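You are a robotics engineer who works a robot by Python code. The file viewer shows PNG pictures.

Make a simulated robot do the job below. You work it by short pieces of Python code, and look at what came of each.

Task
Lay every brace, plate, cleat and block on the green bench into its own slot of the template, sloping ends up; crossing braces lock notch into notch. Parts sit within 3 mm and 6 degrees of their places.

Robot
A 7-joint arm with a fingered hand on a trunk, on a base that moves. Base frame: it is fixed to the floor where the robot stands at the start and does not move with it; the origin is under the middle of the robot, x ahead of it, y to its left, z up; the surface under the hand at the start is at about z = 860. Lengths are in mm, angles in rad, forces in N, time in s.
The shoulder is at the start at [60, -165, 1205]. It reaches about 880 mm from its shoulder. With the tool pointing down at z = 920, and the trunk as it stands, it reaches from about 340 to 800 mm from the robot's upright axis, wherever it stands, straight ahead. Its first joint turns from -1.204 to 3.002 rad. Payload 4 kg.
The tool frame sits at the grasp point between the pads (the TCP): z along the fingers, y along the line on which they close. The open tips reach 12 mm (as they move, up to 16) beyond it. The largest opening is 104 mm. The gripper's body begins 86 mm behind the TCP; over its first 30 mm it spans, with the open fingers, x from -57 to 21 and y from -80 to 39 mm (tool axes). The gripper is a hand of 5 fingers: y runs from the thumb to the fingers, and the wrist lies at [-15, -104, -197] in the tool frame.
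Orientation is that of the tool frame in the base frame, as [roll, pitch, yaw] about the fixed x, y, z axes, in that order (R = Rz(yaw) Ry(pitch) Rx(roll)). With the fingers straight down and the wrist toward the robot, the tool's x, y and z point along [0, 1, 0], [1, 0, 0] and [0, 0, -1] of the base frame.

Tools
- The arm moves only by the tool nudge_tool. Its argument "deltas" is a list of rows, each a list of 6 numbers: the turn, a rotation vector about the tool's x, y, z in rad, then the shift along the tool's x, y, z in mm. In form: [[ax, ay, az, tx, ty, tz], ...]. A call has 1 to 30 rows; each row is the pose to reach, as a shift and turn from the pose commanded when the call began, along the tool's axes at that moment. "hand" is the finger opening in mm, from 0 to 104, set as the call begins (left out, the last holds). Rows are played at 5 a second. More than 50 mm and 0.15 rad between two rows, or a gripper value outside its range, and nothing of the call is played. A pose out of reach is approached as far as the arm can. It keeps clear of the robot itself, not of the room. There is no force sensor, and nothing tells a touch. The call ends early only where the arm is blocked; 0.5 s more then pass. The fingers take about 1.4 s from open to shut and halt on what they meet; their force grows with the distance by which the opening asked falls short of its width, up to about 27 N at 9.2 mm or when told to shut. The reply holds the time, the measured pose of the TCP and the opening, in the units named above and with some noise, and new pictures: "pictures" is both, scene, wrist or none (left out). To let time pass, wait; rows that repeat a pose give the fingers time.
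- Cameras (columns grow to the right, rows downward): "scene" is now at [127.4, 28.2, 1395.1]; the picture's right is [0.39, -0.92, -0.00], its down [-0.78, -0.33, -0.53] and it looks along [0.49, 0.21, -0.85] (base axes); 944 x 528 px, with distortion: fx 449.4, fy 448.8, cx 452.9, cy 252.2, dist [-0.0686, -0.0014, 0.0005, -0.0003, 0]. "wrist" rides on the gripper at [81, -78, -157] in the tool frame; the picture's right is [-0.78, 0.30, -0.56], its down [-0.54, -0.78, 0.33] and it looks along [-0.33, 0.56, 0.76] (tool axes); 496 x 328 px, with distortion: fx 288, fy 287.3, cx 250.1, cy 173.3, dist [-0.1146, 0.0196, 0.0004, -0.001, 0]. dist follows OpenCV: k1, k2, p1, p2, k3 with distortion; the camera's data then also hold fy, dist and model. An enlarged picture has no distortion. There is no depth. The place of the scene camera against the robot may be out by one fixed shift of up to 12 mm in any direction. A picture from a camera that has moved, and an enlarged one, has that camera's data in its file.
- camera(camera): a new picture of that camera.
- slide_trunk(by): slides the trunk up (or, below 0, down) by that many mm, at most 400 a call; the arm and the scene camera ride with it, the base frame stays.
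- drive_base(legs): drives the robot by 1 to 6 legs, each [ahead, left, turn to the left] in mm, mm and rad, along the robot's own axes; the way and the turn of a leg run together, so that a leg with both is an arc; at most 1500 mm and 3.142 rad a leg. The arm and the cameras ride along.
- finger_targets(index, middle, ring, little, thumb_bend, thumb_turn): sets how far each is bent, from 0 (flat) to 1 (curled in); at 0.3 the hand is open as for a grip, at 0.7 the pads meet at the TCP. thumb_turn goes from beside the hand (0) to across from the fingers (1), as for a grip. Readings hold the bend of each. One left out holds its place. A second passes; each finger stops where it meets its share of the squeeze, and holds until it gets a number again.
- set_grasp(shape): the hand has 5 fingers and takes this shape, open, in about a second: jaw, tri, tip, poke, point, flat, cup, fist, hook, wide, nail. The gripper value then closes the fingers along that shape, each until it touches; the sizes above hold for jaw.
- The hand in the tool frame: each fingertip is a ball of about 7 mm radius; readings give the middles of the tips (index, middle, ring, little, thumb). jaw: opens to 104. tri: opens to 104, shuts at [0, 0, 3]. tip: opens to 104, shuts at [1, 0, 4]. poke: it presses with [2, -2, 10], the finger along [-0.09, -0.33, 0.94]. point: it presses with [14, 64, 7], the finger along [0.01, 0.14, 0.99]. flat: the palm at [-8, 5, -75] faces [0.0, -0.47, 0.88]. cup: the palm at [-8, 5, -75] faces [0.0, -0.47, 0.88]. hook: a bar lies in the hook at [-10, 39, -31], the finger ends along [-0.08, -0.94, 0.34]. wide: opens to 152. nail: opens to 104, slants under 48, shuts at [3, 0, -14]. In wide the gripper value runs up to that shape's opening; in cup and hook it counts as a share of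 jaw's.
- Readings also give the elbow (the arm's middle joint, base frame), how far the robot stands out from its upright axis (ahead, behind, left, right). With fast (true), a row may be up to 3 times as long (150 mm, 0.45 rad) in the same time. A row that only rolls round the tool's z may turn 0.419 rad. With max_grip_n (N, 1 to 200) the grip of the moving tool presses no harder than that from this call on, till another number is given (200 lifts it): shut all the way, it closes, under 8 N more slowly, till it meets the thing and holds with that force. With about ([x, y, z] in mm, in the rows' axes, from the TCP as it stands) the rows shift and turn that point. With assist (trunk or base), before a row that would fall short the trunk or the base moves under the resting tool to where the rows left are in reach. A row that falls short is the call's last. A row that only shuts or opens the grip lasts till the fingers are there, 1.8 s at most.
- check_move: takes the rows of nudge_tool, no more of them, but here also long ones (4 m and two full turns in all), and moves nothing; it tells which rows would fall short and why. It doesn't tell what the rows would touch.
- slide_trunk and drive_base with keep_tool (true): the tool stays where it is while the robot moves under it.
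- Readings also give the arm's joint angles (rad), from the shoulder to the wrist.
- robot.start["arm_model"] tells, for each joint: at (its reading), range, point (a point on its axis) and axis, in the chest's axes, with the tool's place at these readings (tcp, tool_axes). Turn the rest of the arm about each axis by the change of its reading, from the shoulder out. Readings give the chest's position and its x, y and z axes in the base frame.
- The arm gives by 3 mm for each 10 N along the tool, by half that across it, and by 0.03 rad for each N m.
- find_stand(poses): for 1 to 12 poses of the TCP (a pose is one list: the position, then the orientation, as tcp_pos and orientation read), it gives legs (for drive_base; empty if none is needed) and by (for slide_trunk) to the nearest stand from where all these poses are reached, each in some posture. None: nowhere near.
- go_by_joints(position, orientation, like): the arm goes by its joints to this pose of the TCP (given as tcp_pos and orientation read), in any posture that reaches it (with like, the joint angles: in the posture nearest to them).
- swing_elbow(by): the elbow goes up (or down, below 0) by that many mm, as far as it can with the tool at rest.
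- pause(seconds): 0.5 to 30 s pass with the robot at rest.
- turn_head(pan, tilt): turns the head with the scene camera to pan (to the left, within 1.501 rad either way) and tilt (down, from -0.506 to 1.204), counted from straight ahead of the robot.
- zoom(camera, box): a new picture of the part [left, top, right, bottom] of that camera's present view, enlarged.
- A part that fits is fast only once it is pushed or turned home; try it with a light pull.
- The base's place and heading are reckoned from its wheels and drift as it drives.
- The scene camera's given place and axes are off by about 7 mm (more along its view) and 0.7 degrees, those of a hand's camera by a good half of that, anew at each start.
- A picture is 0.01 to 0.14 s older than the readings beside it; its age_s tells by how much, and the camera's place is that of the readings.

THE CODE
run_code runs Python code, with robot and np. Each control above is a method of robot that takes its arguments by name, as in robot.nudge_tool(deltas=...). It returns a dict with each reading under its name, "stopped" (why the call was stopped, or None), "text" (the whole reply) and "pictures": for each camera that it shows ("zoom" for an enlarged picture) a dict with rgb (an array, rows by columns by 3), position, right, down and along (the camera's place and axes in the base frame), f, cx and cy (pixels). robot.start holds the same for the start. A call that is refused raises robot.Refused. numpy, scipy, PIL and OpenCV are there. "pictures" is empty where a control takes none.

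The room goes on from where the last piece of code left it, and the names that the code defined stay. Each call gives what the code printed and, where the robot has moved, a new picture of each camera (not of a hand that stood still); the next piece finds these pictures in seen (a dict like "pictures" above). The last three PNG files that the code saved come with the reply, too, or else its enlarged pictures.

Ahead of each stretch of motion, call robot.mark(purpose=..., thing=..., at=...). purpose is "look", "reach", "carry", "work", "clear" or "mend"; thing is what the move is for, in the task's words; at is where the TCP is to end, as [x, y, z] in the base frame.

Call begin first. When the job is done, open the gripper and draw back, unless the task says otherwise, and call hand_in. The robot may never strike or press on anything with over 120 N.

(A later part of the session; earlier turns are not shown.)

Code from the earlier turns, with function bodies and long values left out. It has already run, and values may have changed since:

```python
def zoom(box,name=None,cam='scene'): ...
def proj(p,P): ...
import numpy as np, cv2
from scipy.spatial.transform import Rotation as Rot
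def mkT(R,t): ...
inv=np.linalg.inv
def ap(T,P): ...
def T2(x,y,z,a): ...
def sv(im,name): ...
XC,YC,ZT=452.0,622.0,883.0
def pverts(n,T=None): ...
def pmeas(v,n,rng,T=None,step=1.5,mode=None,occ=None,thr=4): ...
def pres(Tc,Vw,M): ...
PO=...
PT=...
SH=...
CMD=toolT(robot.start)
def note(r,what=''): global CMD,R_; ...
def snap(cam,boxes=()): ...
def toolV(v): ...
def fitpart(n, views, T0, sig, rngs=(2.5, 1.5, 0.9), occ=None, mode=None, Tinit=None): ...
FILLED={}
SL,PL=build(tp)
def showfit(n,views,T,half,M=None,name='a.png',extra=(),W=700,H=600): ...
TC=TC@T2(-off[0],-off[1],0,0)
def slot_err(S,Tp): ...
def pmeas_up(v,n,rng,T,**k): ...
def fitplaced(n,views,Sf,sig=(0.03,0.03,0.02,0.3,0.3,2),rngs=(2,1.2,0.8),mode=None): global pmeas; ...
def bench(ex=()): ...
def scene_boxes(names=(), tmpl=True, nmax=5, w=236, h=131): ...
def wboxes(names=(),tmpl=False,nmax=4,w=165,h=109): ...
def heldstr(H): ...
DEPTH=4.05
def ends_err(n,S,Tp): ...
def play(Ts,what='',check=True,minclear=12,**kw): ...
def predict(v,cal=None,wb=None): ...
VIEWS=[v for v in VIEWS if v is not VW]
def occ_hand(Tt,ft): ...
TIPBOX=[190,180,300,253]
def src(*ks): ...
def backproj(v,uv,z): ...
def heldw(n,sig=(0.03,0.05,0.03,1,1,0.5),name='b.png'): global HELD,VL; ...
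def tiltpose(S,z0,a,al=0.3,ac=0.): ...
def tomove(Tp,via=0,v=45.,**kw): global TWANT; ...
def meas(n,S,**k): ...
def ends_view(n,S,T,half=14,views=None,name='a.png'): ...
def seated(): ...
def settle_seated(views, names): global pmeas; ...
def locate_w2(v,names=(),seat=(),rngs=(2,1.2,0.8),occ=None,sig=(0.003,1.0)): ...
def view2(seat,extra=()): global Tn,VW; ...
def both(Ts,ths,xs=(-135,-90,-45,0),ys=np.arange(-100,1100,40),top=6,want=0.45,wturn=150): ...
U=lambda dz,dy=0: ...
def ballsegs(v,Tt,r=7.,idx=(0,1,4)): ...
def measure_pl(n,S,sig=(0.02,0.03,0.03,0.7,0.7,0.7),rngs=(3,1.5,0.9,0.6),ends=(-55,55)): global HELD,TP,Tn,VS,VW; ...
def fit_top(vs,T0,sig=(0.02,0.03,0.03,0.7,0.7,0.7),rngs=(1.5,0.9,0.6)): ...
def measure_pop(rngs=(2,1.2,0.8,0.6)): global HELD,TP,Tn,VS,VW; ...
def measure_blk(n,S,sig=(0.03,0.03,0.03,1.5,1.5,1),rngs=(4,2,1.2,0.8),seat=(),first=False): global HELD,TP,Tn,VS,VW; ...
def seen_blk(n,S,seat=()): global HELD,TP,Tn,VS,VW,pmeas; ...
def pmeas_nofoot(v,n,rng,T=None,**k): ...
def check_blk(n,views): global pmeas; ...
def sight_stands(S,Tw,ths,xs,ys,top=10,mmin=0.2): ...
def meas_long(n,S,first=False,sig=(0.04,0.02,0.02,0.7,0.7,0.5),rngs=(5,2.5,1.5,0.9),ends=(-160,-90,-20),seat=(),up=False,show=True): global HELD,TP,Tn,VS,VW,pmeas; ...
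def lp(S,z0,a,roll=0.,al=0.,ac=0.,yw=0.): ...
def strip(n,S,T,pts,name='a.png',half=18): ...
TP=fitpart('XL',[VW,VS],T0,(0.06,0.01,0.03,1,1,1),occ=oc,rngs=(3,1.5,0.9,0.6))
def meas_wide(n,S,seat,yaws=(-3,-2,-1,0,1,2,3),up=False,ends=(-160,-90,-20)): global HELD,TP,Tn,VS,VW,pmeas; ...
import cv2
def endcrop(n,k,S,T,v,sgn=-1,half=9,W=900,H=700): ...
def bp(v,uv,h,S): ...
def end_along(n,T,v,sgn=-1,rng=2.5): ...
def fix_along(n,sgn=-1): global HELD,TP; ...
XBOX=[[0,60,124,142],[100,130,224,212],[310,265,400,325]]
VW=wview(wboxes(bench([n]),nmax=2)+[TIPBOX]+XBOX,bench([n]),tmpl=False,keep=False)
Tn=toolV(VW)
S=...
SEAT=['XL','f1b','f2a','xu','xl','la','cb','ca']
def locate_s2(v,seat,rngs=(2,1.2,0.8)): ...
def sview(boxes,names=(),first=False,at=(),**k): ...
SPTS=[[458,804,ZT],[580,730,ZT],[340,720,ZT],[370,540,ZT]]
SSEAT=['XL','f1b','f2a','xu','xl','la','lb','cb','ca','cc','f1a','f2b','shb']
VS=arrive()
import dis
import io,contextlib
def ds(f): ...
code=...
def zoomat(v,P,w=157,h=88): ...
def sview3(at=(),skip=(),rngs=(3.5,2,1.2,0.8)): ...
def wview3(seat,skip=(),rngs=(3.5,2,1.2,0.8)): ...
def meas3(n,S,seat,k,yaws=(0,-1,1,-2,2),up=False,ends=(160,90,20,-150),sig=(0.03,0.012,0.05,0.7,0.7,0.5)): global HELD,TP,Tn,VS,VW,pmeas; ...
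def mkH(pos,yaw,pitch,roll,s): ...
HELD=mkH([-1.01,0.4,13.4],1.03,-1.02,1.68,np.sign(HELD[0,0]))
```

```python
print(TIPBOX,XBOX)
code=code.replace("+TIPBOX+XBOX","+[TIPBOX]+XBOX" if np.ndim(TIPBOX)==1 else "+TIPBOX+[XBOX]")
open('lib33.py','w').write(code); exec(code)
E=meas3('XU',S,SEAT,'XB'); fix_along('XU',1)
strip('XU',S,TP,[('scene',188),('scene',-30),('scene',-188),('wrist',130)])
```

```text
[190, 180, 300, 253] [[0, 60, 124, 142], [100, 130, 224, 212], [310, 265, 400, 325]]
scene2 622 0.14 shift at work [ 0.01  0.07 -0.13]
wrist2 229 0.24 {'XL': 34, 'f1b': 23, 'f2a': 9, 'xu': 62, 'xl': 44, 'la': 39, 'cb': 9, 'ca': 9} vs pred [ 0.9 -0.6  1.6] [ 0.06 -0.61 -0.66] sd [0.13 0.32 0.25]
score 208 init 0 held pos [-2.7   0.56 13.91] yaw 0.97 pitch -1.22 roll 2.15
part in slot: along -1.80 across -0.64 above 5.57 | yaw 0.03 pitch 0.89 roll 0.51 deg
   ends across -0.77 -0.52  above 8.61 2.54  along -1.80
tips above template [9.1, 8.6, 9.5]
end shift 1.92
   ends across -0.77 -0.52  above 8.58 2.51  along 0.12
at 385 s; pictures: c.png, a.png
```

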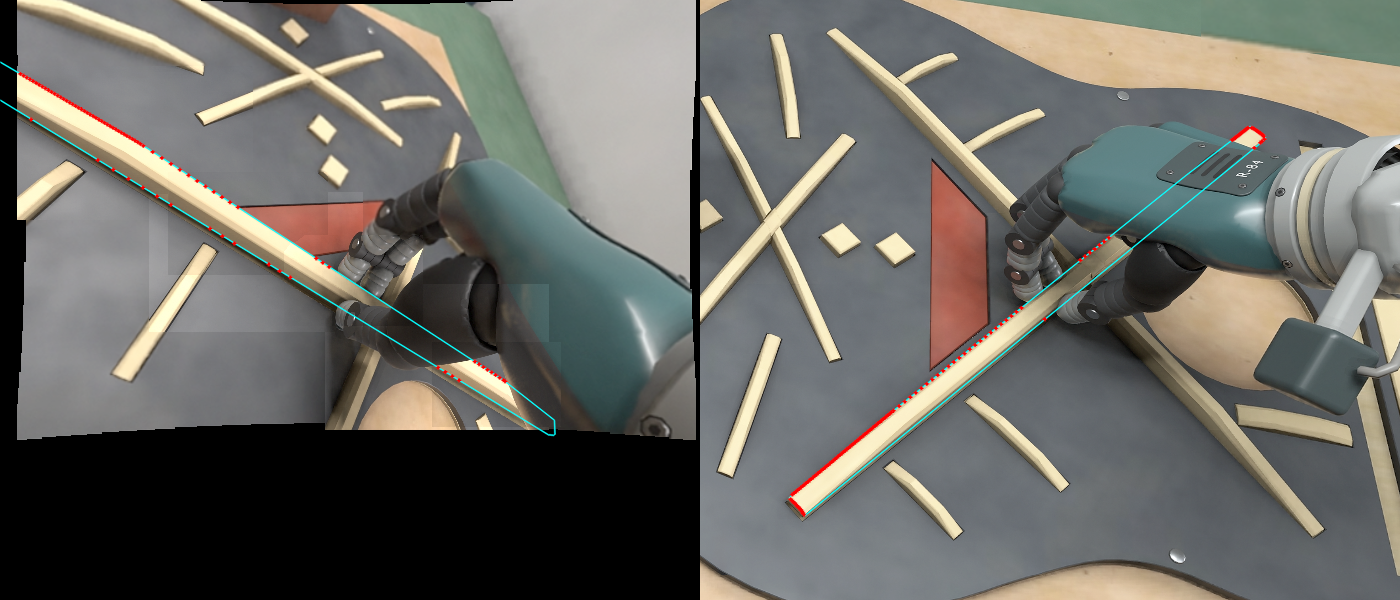

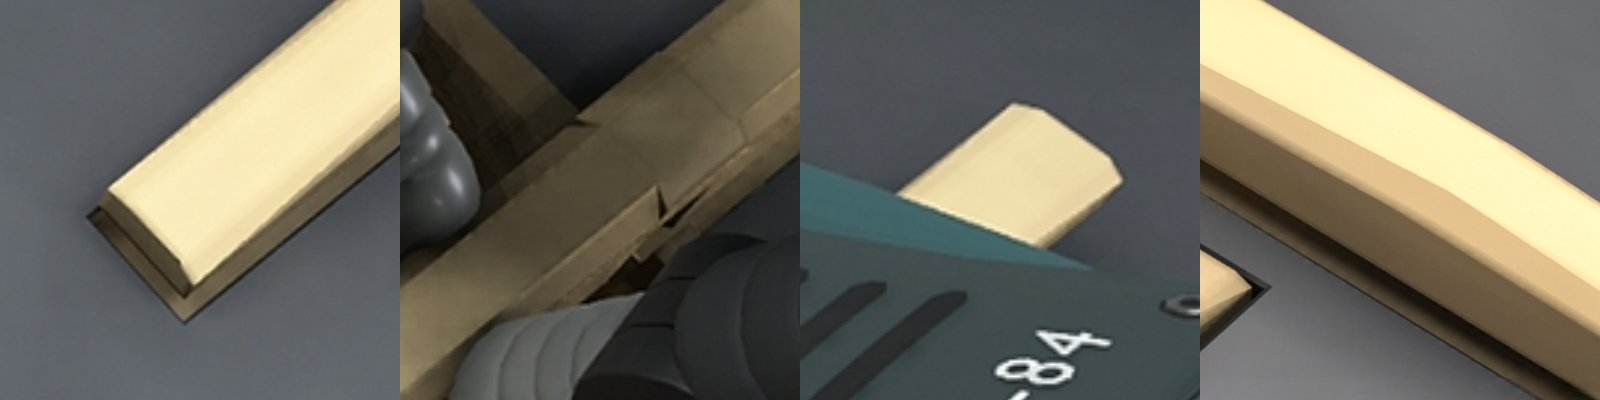

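```python
def ovl(v,P,half,lines,W=700):
    u=proj(v.full,ap(v.G@inv(v.T),P))[0]
    dep=np.linalg.norm(P-v.T[:3,3]);hp=max(half/dep*(449 if v.cam=='scene' else 288),8)
    Wf,Hf=(944,528) if v.cam=='scene' else (496,328)
    bw=int(max(Wf/6,2*hp*Wf/Hf));bh=int(round(bw*Hf/Wf))
    l=int(np.clip(u[0]-bw//2,0,Wf-bw));t=int(np.clip(u[1]-bh//2,0,Hf-bh))
    p=robot.zoom(camera=v.cam,box=[l,t,l+bw,t+bh])['pictures']['zoom']
    M=v.G@inv(v.T)
    def pr(Q):
        Q=np.array([ap(M,q) for q in np.atleast_2d(Q)])-np.array(p['position']);z=Q@np.array(p['along'])
        return np.c_[p['cx']+p['f']*(Q@np.array(p['right']))/z,p['cy']+p['f']*(Q@np.array(p['down']))/z]
    c=pr(P)[0];hz=half/dep*p['f'];k=W/(2*hz)
    A=np.array([[k,0,W/2-k*c[0]],[0,k,W/2-k*c[1]]]);im=cv2.warpAffine(np.ascontiguousarray(p['rgb']),A,(W,W),flags=cv2.INTER_CUBIC)
    for Q,col in lines:
        q=pr(Q)@A[:,:2].T+A[:,2];cv2.polylines(im,[(q*16).astype(np.int32)],False,col,1,cv2.LINE_AA,4)
    return im
import cv2
L=SH[PT['XU']][1][0]/2;w=5.5
def endlines(T,sg,L=L,w=w,h=4.94,col=(0,255,255)):
    return [([ap(T,q) for q in[[sg*(L-15),-w,0],[sg*L,-w,0],[sg*L,w,0],[sg*(L-15),w,0]]],col),([ap(T,q) for q in[[sg*L,-w,0],[sg*L,-w,h-1.5],[sg*L,-w+2,h],[sg*L,w-2,h],[sg*L,w,h-1.5],[sg*L,w,0]]],col)]
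def slotlines(k,col=(255,0,0)):
    P=np.c_[PL[k],np.full(len(PL[k]),ZT)];return [(np.r_[P,P[:1]],col)]
a=ovl(VS,ap(TP,[L-3,0,0]),12,endlines(TP,1)+slotlines('XB'))
b=ovl(VS,ap(TP,[-L+3,0,3]),12,endlines(TP,-1)+slotlines('XB'))
sv(np.concatenate([a,b],1),'a.png')
print(np.round([ap(inv(S),[*p,ZT]) for p in PL['XB']],2))
```

```text
[[ 195.17    5.88    0.  ]
 [-195.17    5.88    0.  ]
 [-195.17   -5.88    0.  ]
 [ 195.17   -5.88    0.  ]]
at 385 s; pictures: a.png
```

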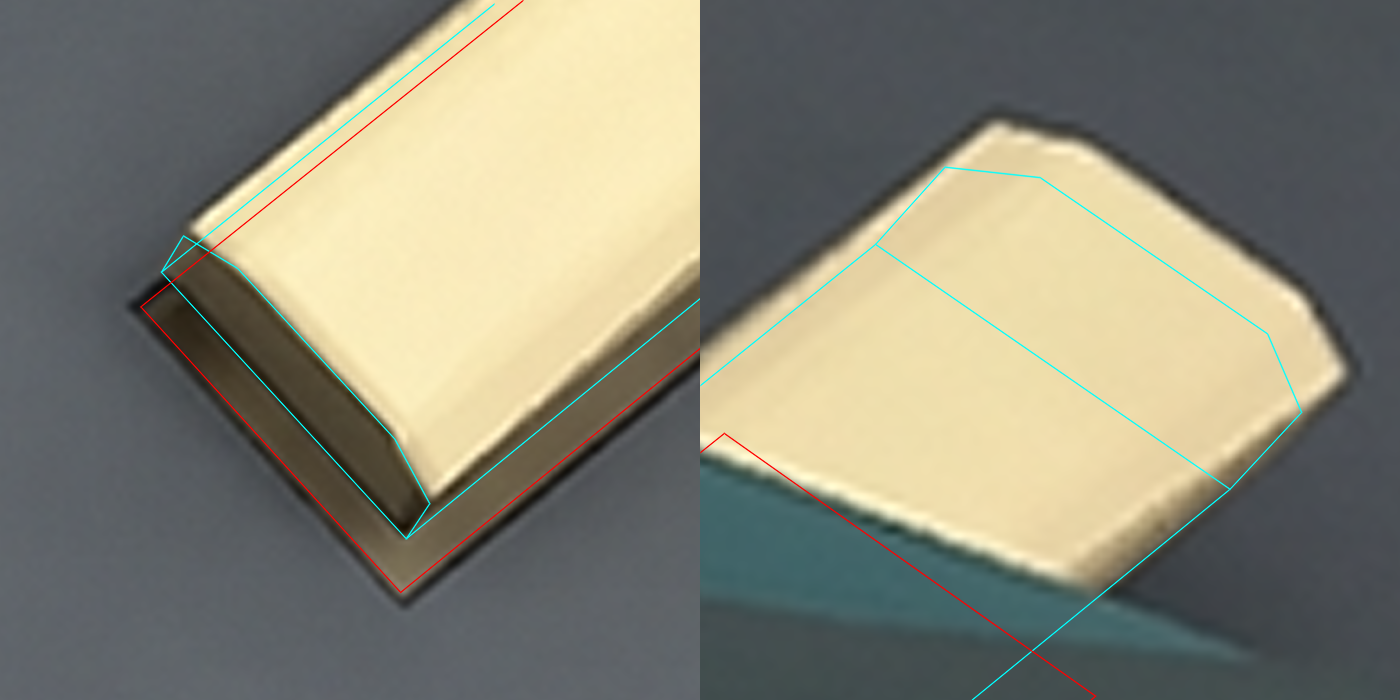

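```python
oc=occ_hand(Tn,R_['fingertips'])
Ti=lp(S,6.4,1.15,roll=0.3,al=0,ac=-0.4)
T=fitpart('XU',[VW,VS],Ti,(0.03,0.012,0.05,0.7,0.7,0.7),occ=oc,rngs=(1.5,0.9,0.6))
print([ (abs(pres(v.T,pverts('XU',T),M))<1.2).sum() for v,M in zip([VW,VS],fitpart.M)])
print(slot_err(S,T));ends_err('XU',S,T);print(heldstr(inv(Tn)@T))
a=ovl(VS,ap(T,[L-3,0,0]),12,endlines(T,1)+slotlines('XB'))
b=ovl(VS,ap(T,[-L+3,0,3]),12,endlines(T,-1)+slotlines('XB'))
sv(np.concatenate([a,b],1),'a.png')
showfit('XU',[VW,VS],T,190,fitpart.M,W=700,H=600,name='c.png')
```

```text
fit XU [83, 138] med 0.24 in 0.99 sd [7.2 0.5 0.2] [0.11 0.06 0.08]
[np.int64(75), np.int64(128)]
part in slot: along -1.82 across -0.66 above 5.53 | yaw 0.03 pitch 0.90 roll 0.43 deg
   ends across -0.78 -0.54  above 8.59 2.48  along -1.82
pos [-2.72  0.58 13.96] yaw 0.97 pitch -1.21 roll 2.07
at 385 s; pictures: a.png, c.png
```

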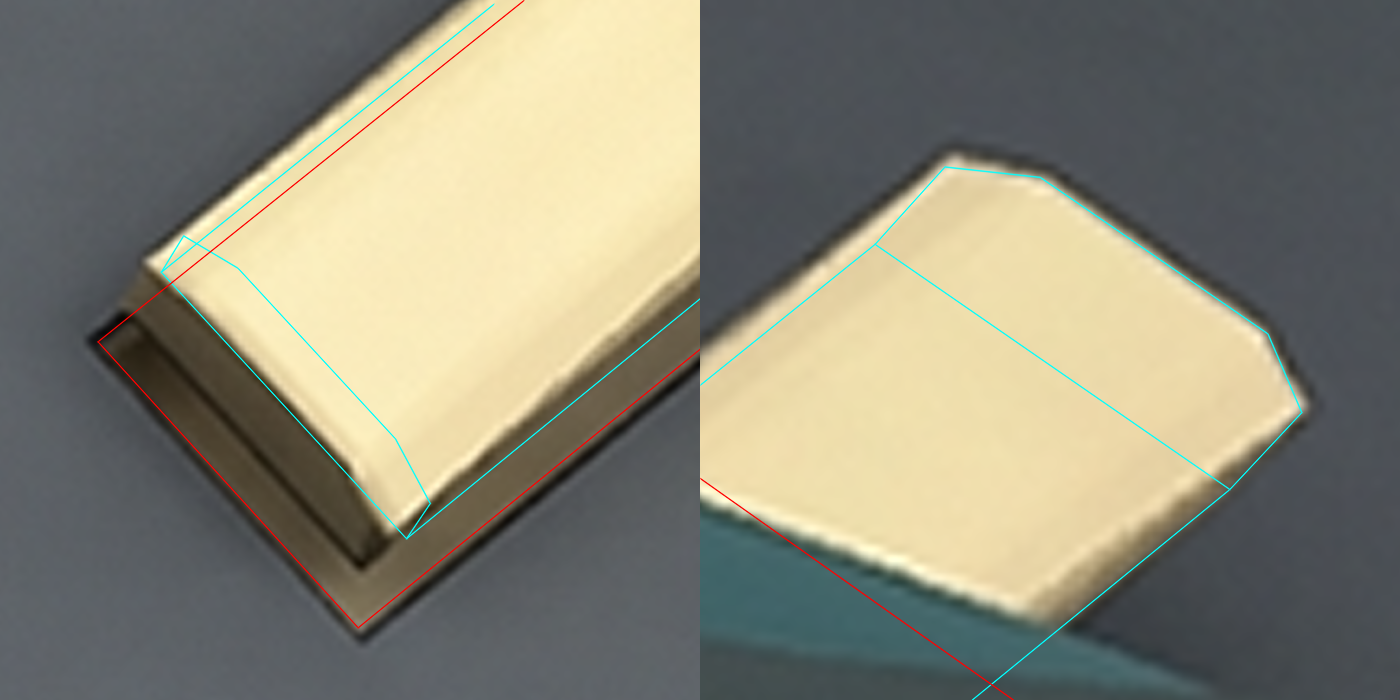

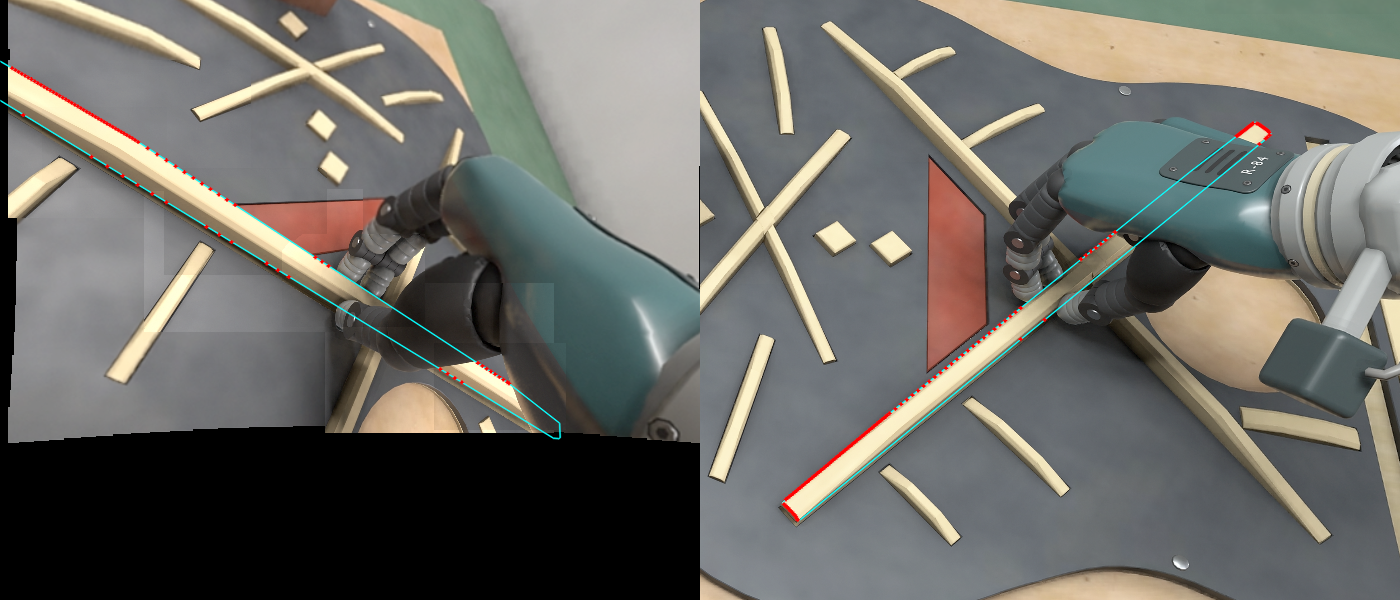

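```python
TP=lp(S,6.2,1.1,roll=0.4,al=0,ac=-0.55);HELD=inv(Tn)@TP;print(heldstr(HELD))
tomove(lp(S,0.9,1.1,roll=0.2,ac=-0.1),via=0,v=12.)
E=meas3('XU',S,SEAT,'XB',up=True); fix_along('XU',1)
a=ovl(VS,ap(TP,[L-3,0,0]),12,endlines(TP,1)+slotlines('XB'),W=500)
b=ovl(VS,ap(TP,[-L+3,0,3]),12,endlines(TP,-1)+slotlines('XB'),W=500)
c=ovl(VS,ap(TP,[-30,0,10]),14,[],W=500)
sv(np.concatenate([a,b,c],1),'b.png')
strip('XU',S,TP,[('scene',120),('scene',40),('wrist',50),('wrist',130)])
```

```text
pos [-0.92  0.52 13.22] yaw 1.00 pitch -1.01 roll 2.05
err rot [ 3.5  0.1 -0.1] pos [0.09 1.35 0.04]
t 385.1 tcp [426.7 617.7 901.3] phi 47.62 tilt [ 2.58 -0.14] open 6.1 margin 0.60 base [-42.1, 862.9, -0.222] chest z 1204.9
scene2 619 0.18 shift at work [-0.02  0.19 -0.13]
wrist2 217 0.24 {'XL': 32, 'f1b': 23, 'f2a': 9, 'xu': 59, 'xl': 43, 'la': 33, 'cb': 9, 'ca': 9} vs pred [ 0.8 -0.8  0.6] [ 0.52 -0.71 -0.22] sd [0.13 0.33 0.27]
score 179 init 0 held pos [-2.05  0.67 13.65] yaw 0.97 pitch -1.97 roll 1.30
part in slot: along -0.71 across 0.35 above 1.09 | yaw -0.02 pitch 0.18 roll -0.26 deg
   ends across 0.43 0.26  above 1.69 0.50  along -0.71
tips above template [4.3, 3.9, 4.8]
end shift 1.32
   ends across 0.43 0.26  above 1.69 0.49  along 0.62
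at 385 s; pictures: scene, wrist, c.png, b.png, a.png
```

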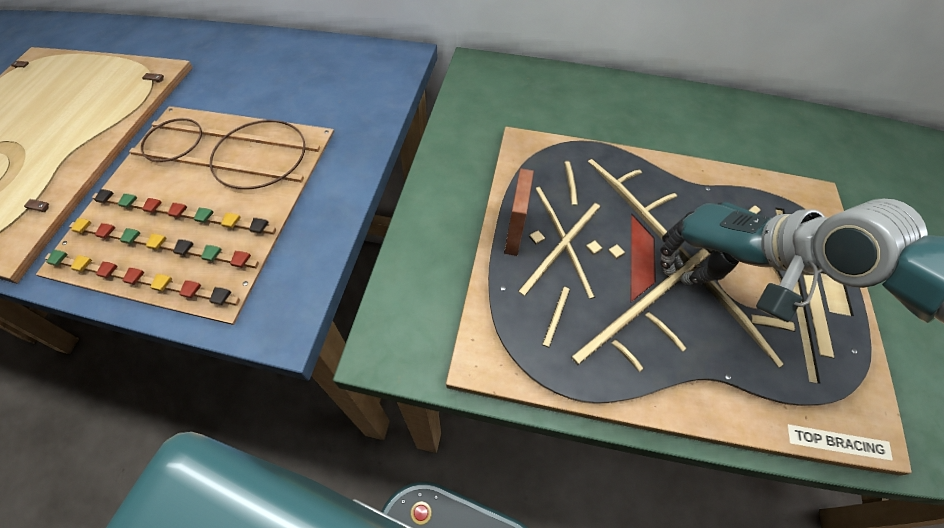

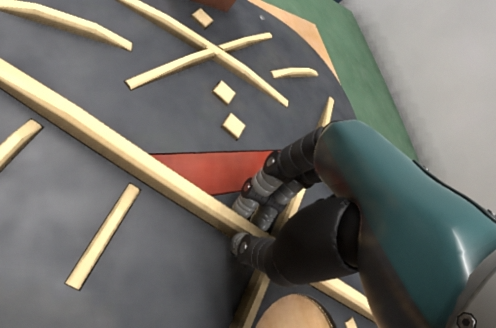

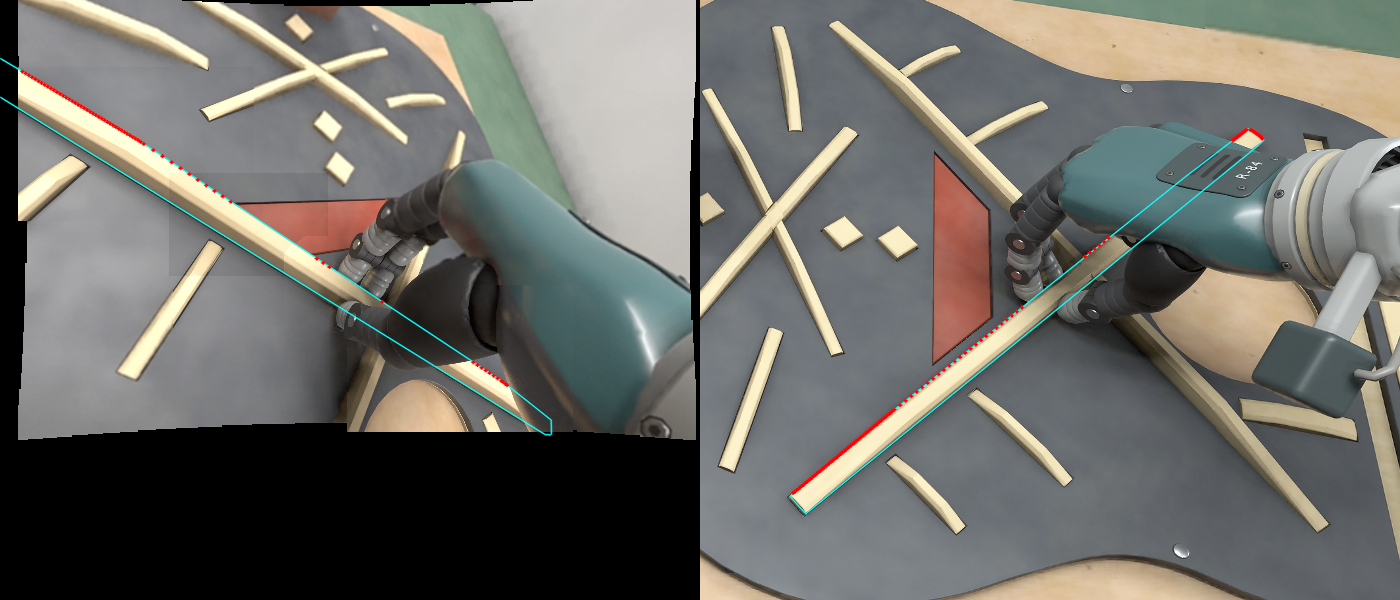

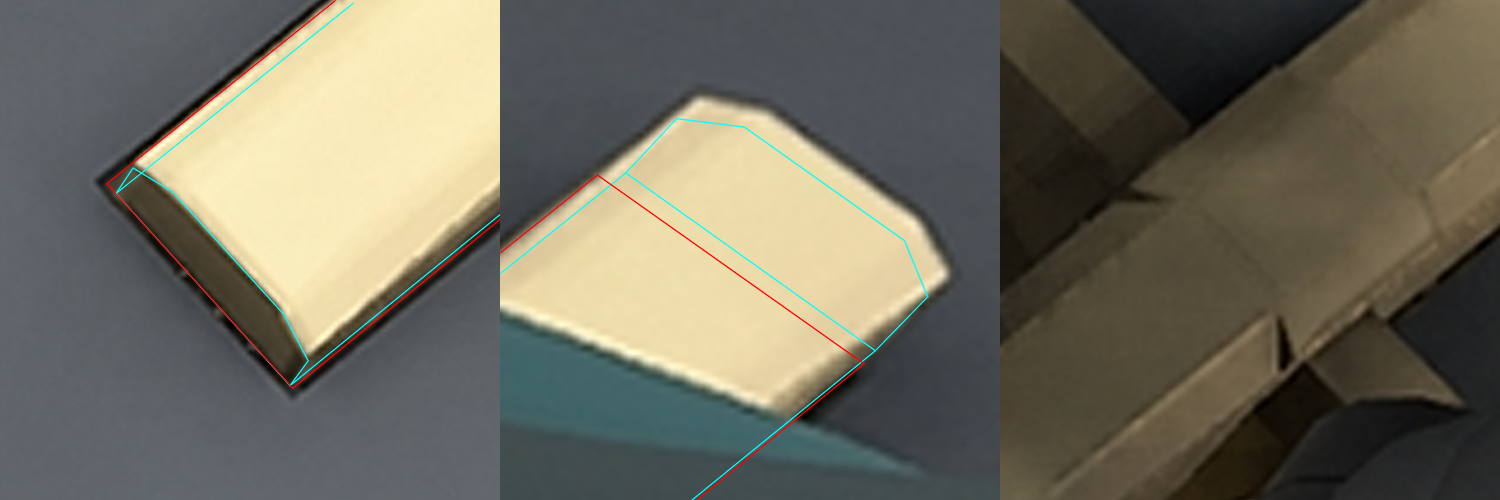

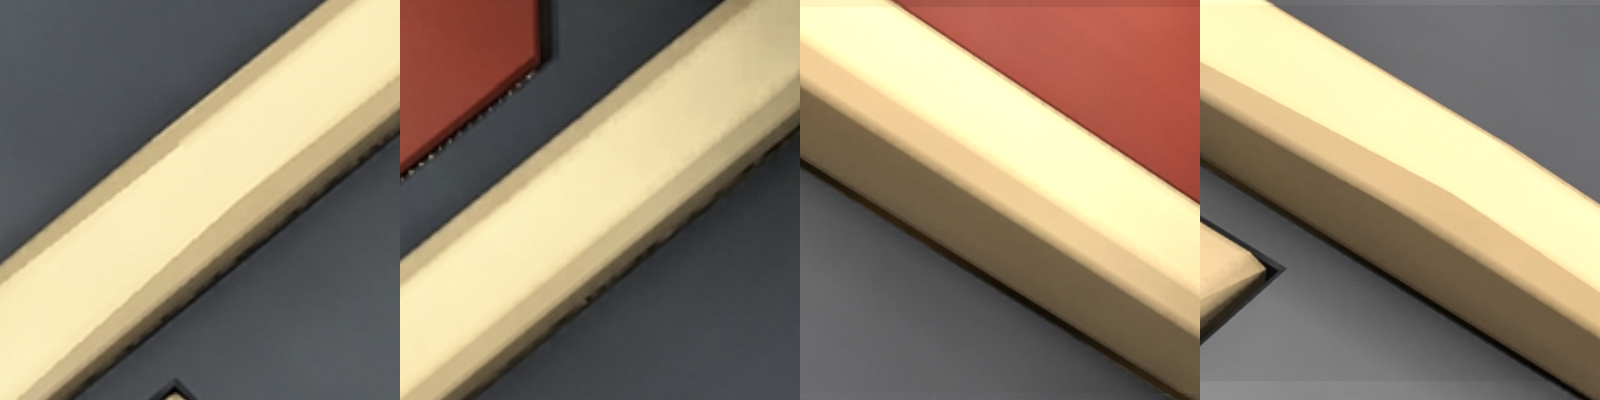

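```python
TP=lp(S,1.35,0.45,roll=-0.2,al=0.55,ac=0.3);HELD=inv(Tn)@TP;print(heldstr(HELD))
tomove(lp(S,0.0,0.75,roll=-0.2,al=-0.2,ac=0.0),via=0,v=8.)
E=meas3('XU',S,SEAT,'XB',up=True,yaws=(0,)); fix_along('XU',1)
a=ovl(VS,ap(TP,[L-3,0,0]),12,endlines(TP,1)+slotlines('XB'),W=500)
b=ovl(VS,ap(TP,[-L+3,0,3]),12,endlines(TP,-1)+slotlines('XB'),W=500)
c=ovl(VS,ap(TP,[-30,0,10]),14,[],W=500)
sv(np.concatenate([a,b,c],1),'b.png')
strip('XU',S,TP,[('scene',120),('scene',40),('wrist',50),('wrist',130)])
```

```text
pos [-0.81  0.74 13.35] yaw 0.94 pitch -1.70 roll 1.36
err rot [-1.3  4.4 -4.9] pos [ 0.45 -1.3   0.09]
t 385.6 tcp [426.2 616.8 899.8] phi 47.91 tilt [ 2.67 -0.13] open 6.0 margin 0.60 base [-42.1, 862.9, -0.222] chest z 1204.9
scene2 622 0.18 shift at work [ 0.03  0.07 -0.11]
wrist2 210 0.27 {'XL': 30, 'f1b': 23, 'f2a': 9, 'xu': 58, 'xl': 43, 'la': 30, 'cb': 9, 'ca': 8} vs pred [ 1.6 -0.1  1.6] [ 0.46 -0.08  0.07] sd [0.13 0.35 0.27]
score 181 init 0 held pos [-1.94  0.86 13.86] yaw 0.90 pitch -1.17 roll 1.98
part in slot: along -1.21 across -0.06 above -0.57 | yaw 0.06 pitch 1.02 roll 0.31 deg
   ends across -0.26 0.14  above 2.91 -4.05  along -1.21
tips above template [1.8, 2.5, 3.3]
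end shift 0.96
   ends across -0.26 0.14  above 2.89 -4.07  along -0.26
at 386 s; pictures: scene, wrist, c.png, b.png, a.png
```

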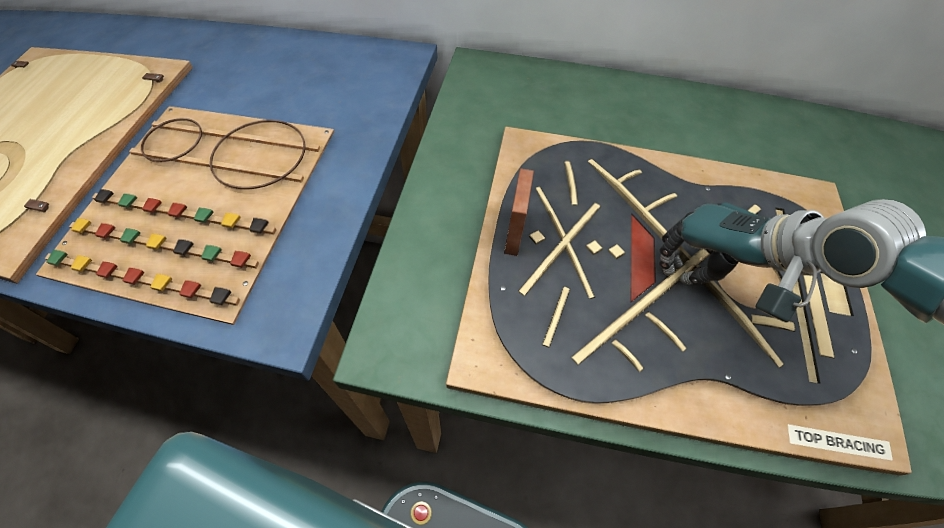

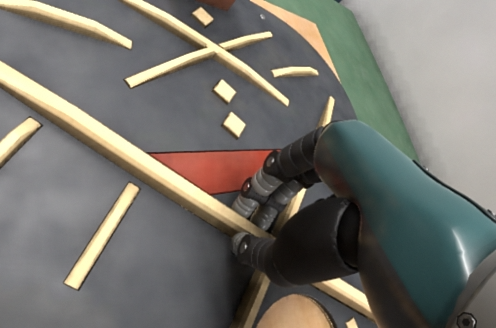

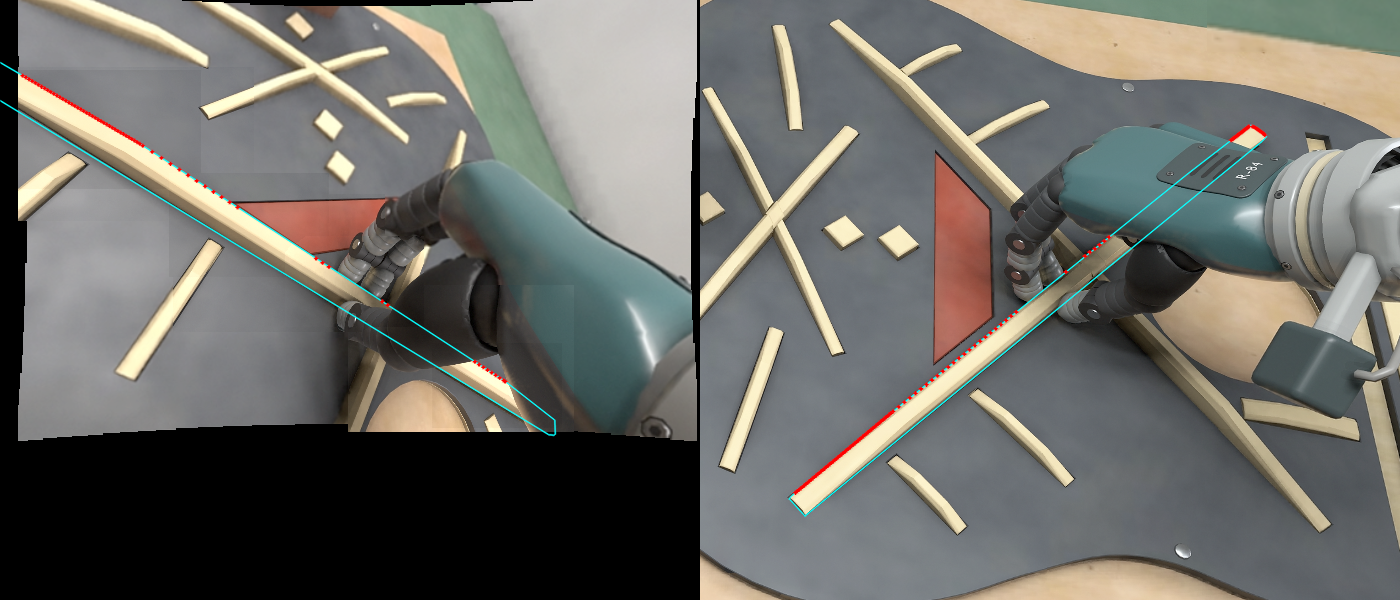

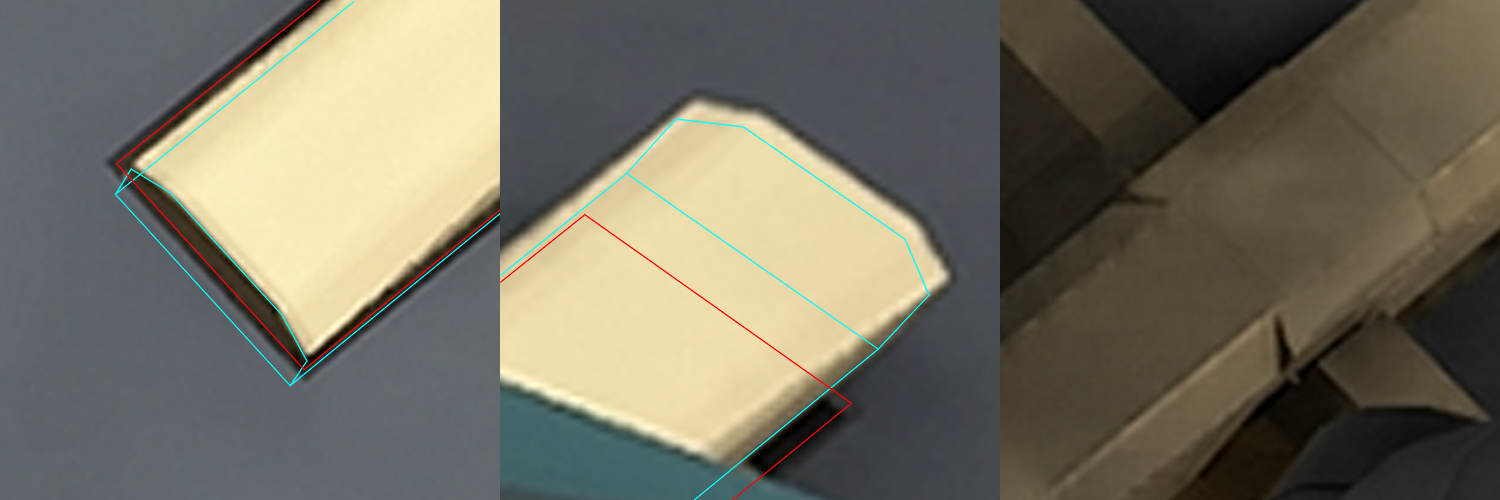

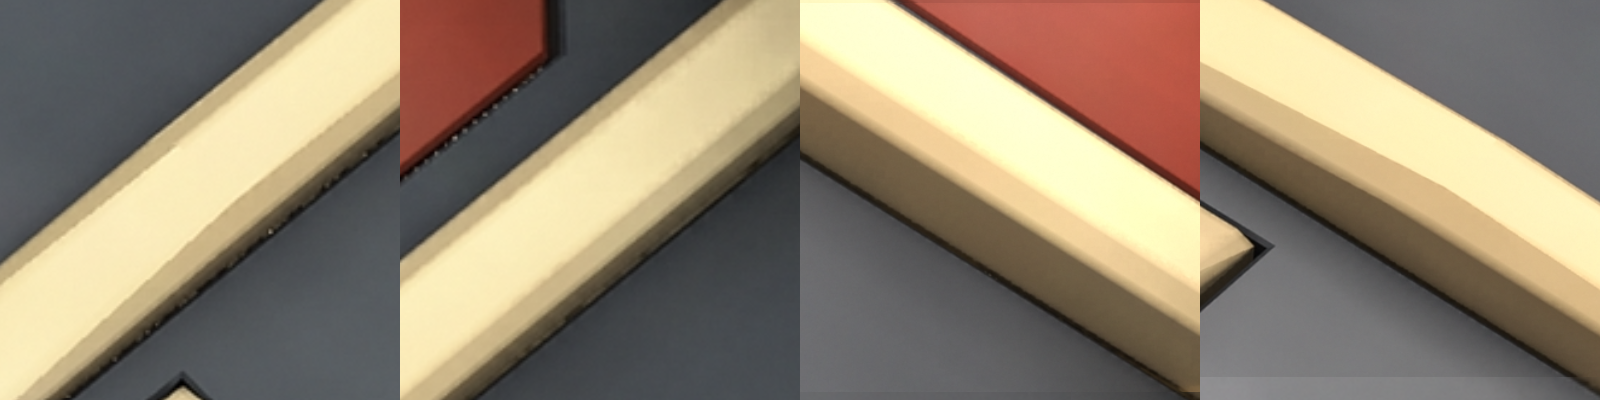

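```python
robot.mark(purpose='clear',thing='upper long crossing brace',at=[float(x) for x in CMD[:3,3]])
play([CMD],'open XU',hand=19)
HOLDING=None;FILLED['XB']='XU';PO['XU']=S@T2(0,0,-DEPTH,0)
VS=sview3([ap(PO['XU'],[x,0,3]) for x in(160,90,20,-160)]);VW=wview3(SEAT);Tn=toolV(VW)
T=fitplaced('XU',[VW,VS],PO['XU'],sig=(0.03,0.02,0.01,0.3,0.3,2))
showfit('XU',[VW,VS],PO['XU'],190,fitpart.M,W=700,H=600,name='c.png')
T_=PO['XU']
a=ovl(VS,ap(T_,[L-3,0,0]),12,endlines(T_,1)+slotlines('XB'),W=500)
b=ovl(VS,ap(T_,[-L+3,0,3]),12,endlines(T_,-1)+slotlines('XB'),W=500)
c=ovl(VS,ap(T_,[-30,0,10]),14,[],W=500)
sv(np.concatenate([a,b,c],1),'b.png')
```

```text
err rot [ 0.1 -0.1  2. ] pos [ 0.07 -0.06 -0.1 ]
t 387.1 tcp [426.1 616.8 899.9] phi 47.80 tilt [ 2.67 -0.13] open 18.1 margin 0.60 base [-42.1, 862.9, -0.222] chest z 1204.9
scene2 621 0.14 shift at work [ 0.04  0.13 -0.12]
wrist2 211 0.19 {'XL': 32, 'f1b': 21, 'f2a': 9, 'xu': 58, 'xl': 44, 'la': 30, 'cb': 9, 'ca': 8} vs pred [0.9 0.1 1.5] [ 0.15 -0.01  0.07] sd [0.18 0.37 0.38]
fit XU [95, 113] med 0.20 in 0.99 sd [10.   0.8  0.4] [0.25 0.12 0.11]
XU part in slot: along -0.40 across 0.13 above -0.14 | yaw -0.03 pitch -0.11 roll 0.55 deg
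at 387 s; pictures: scene, wrist, c.png, b.png
```

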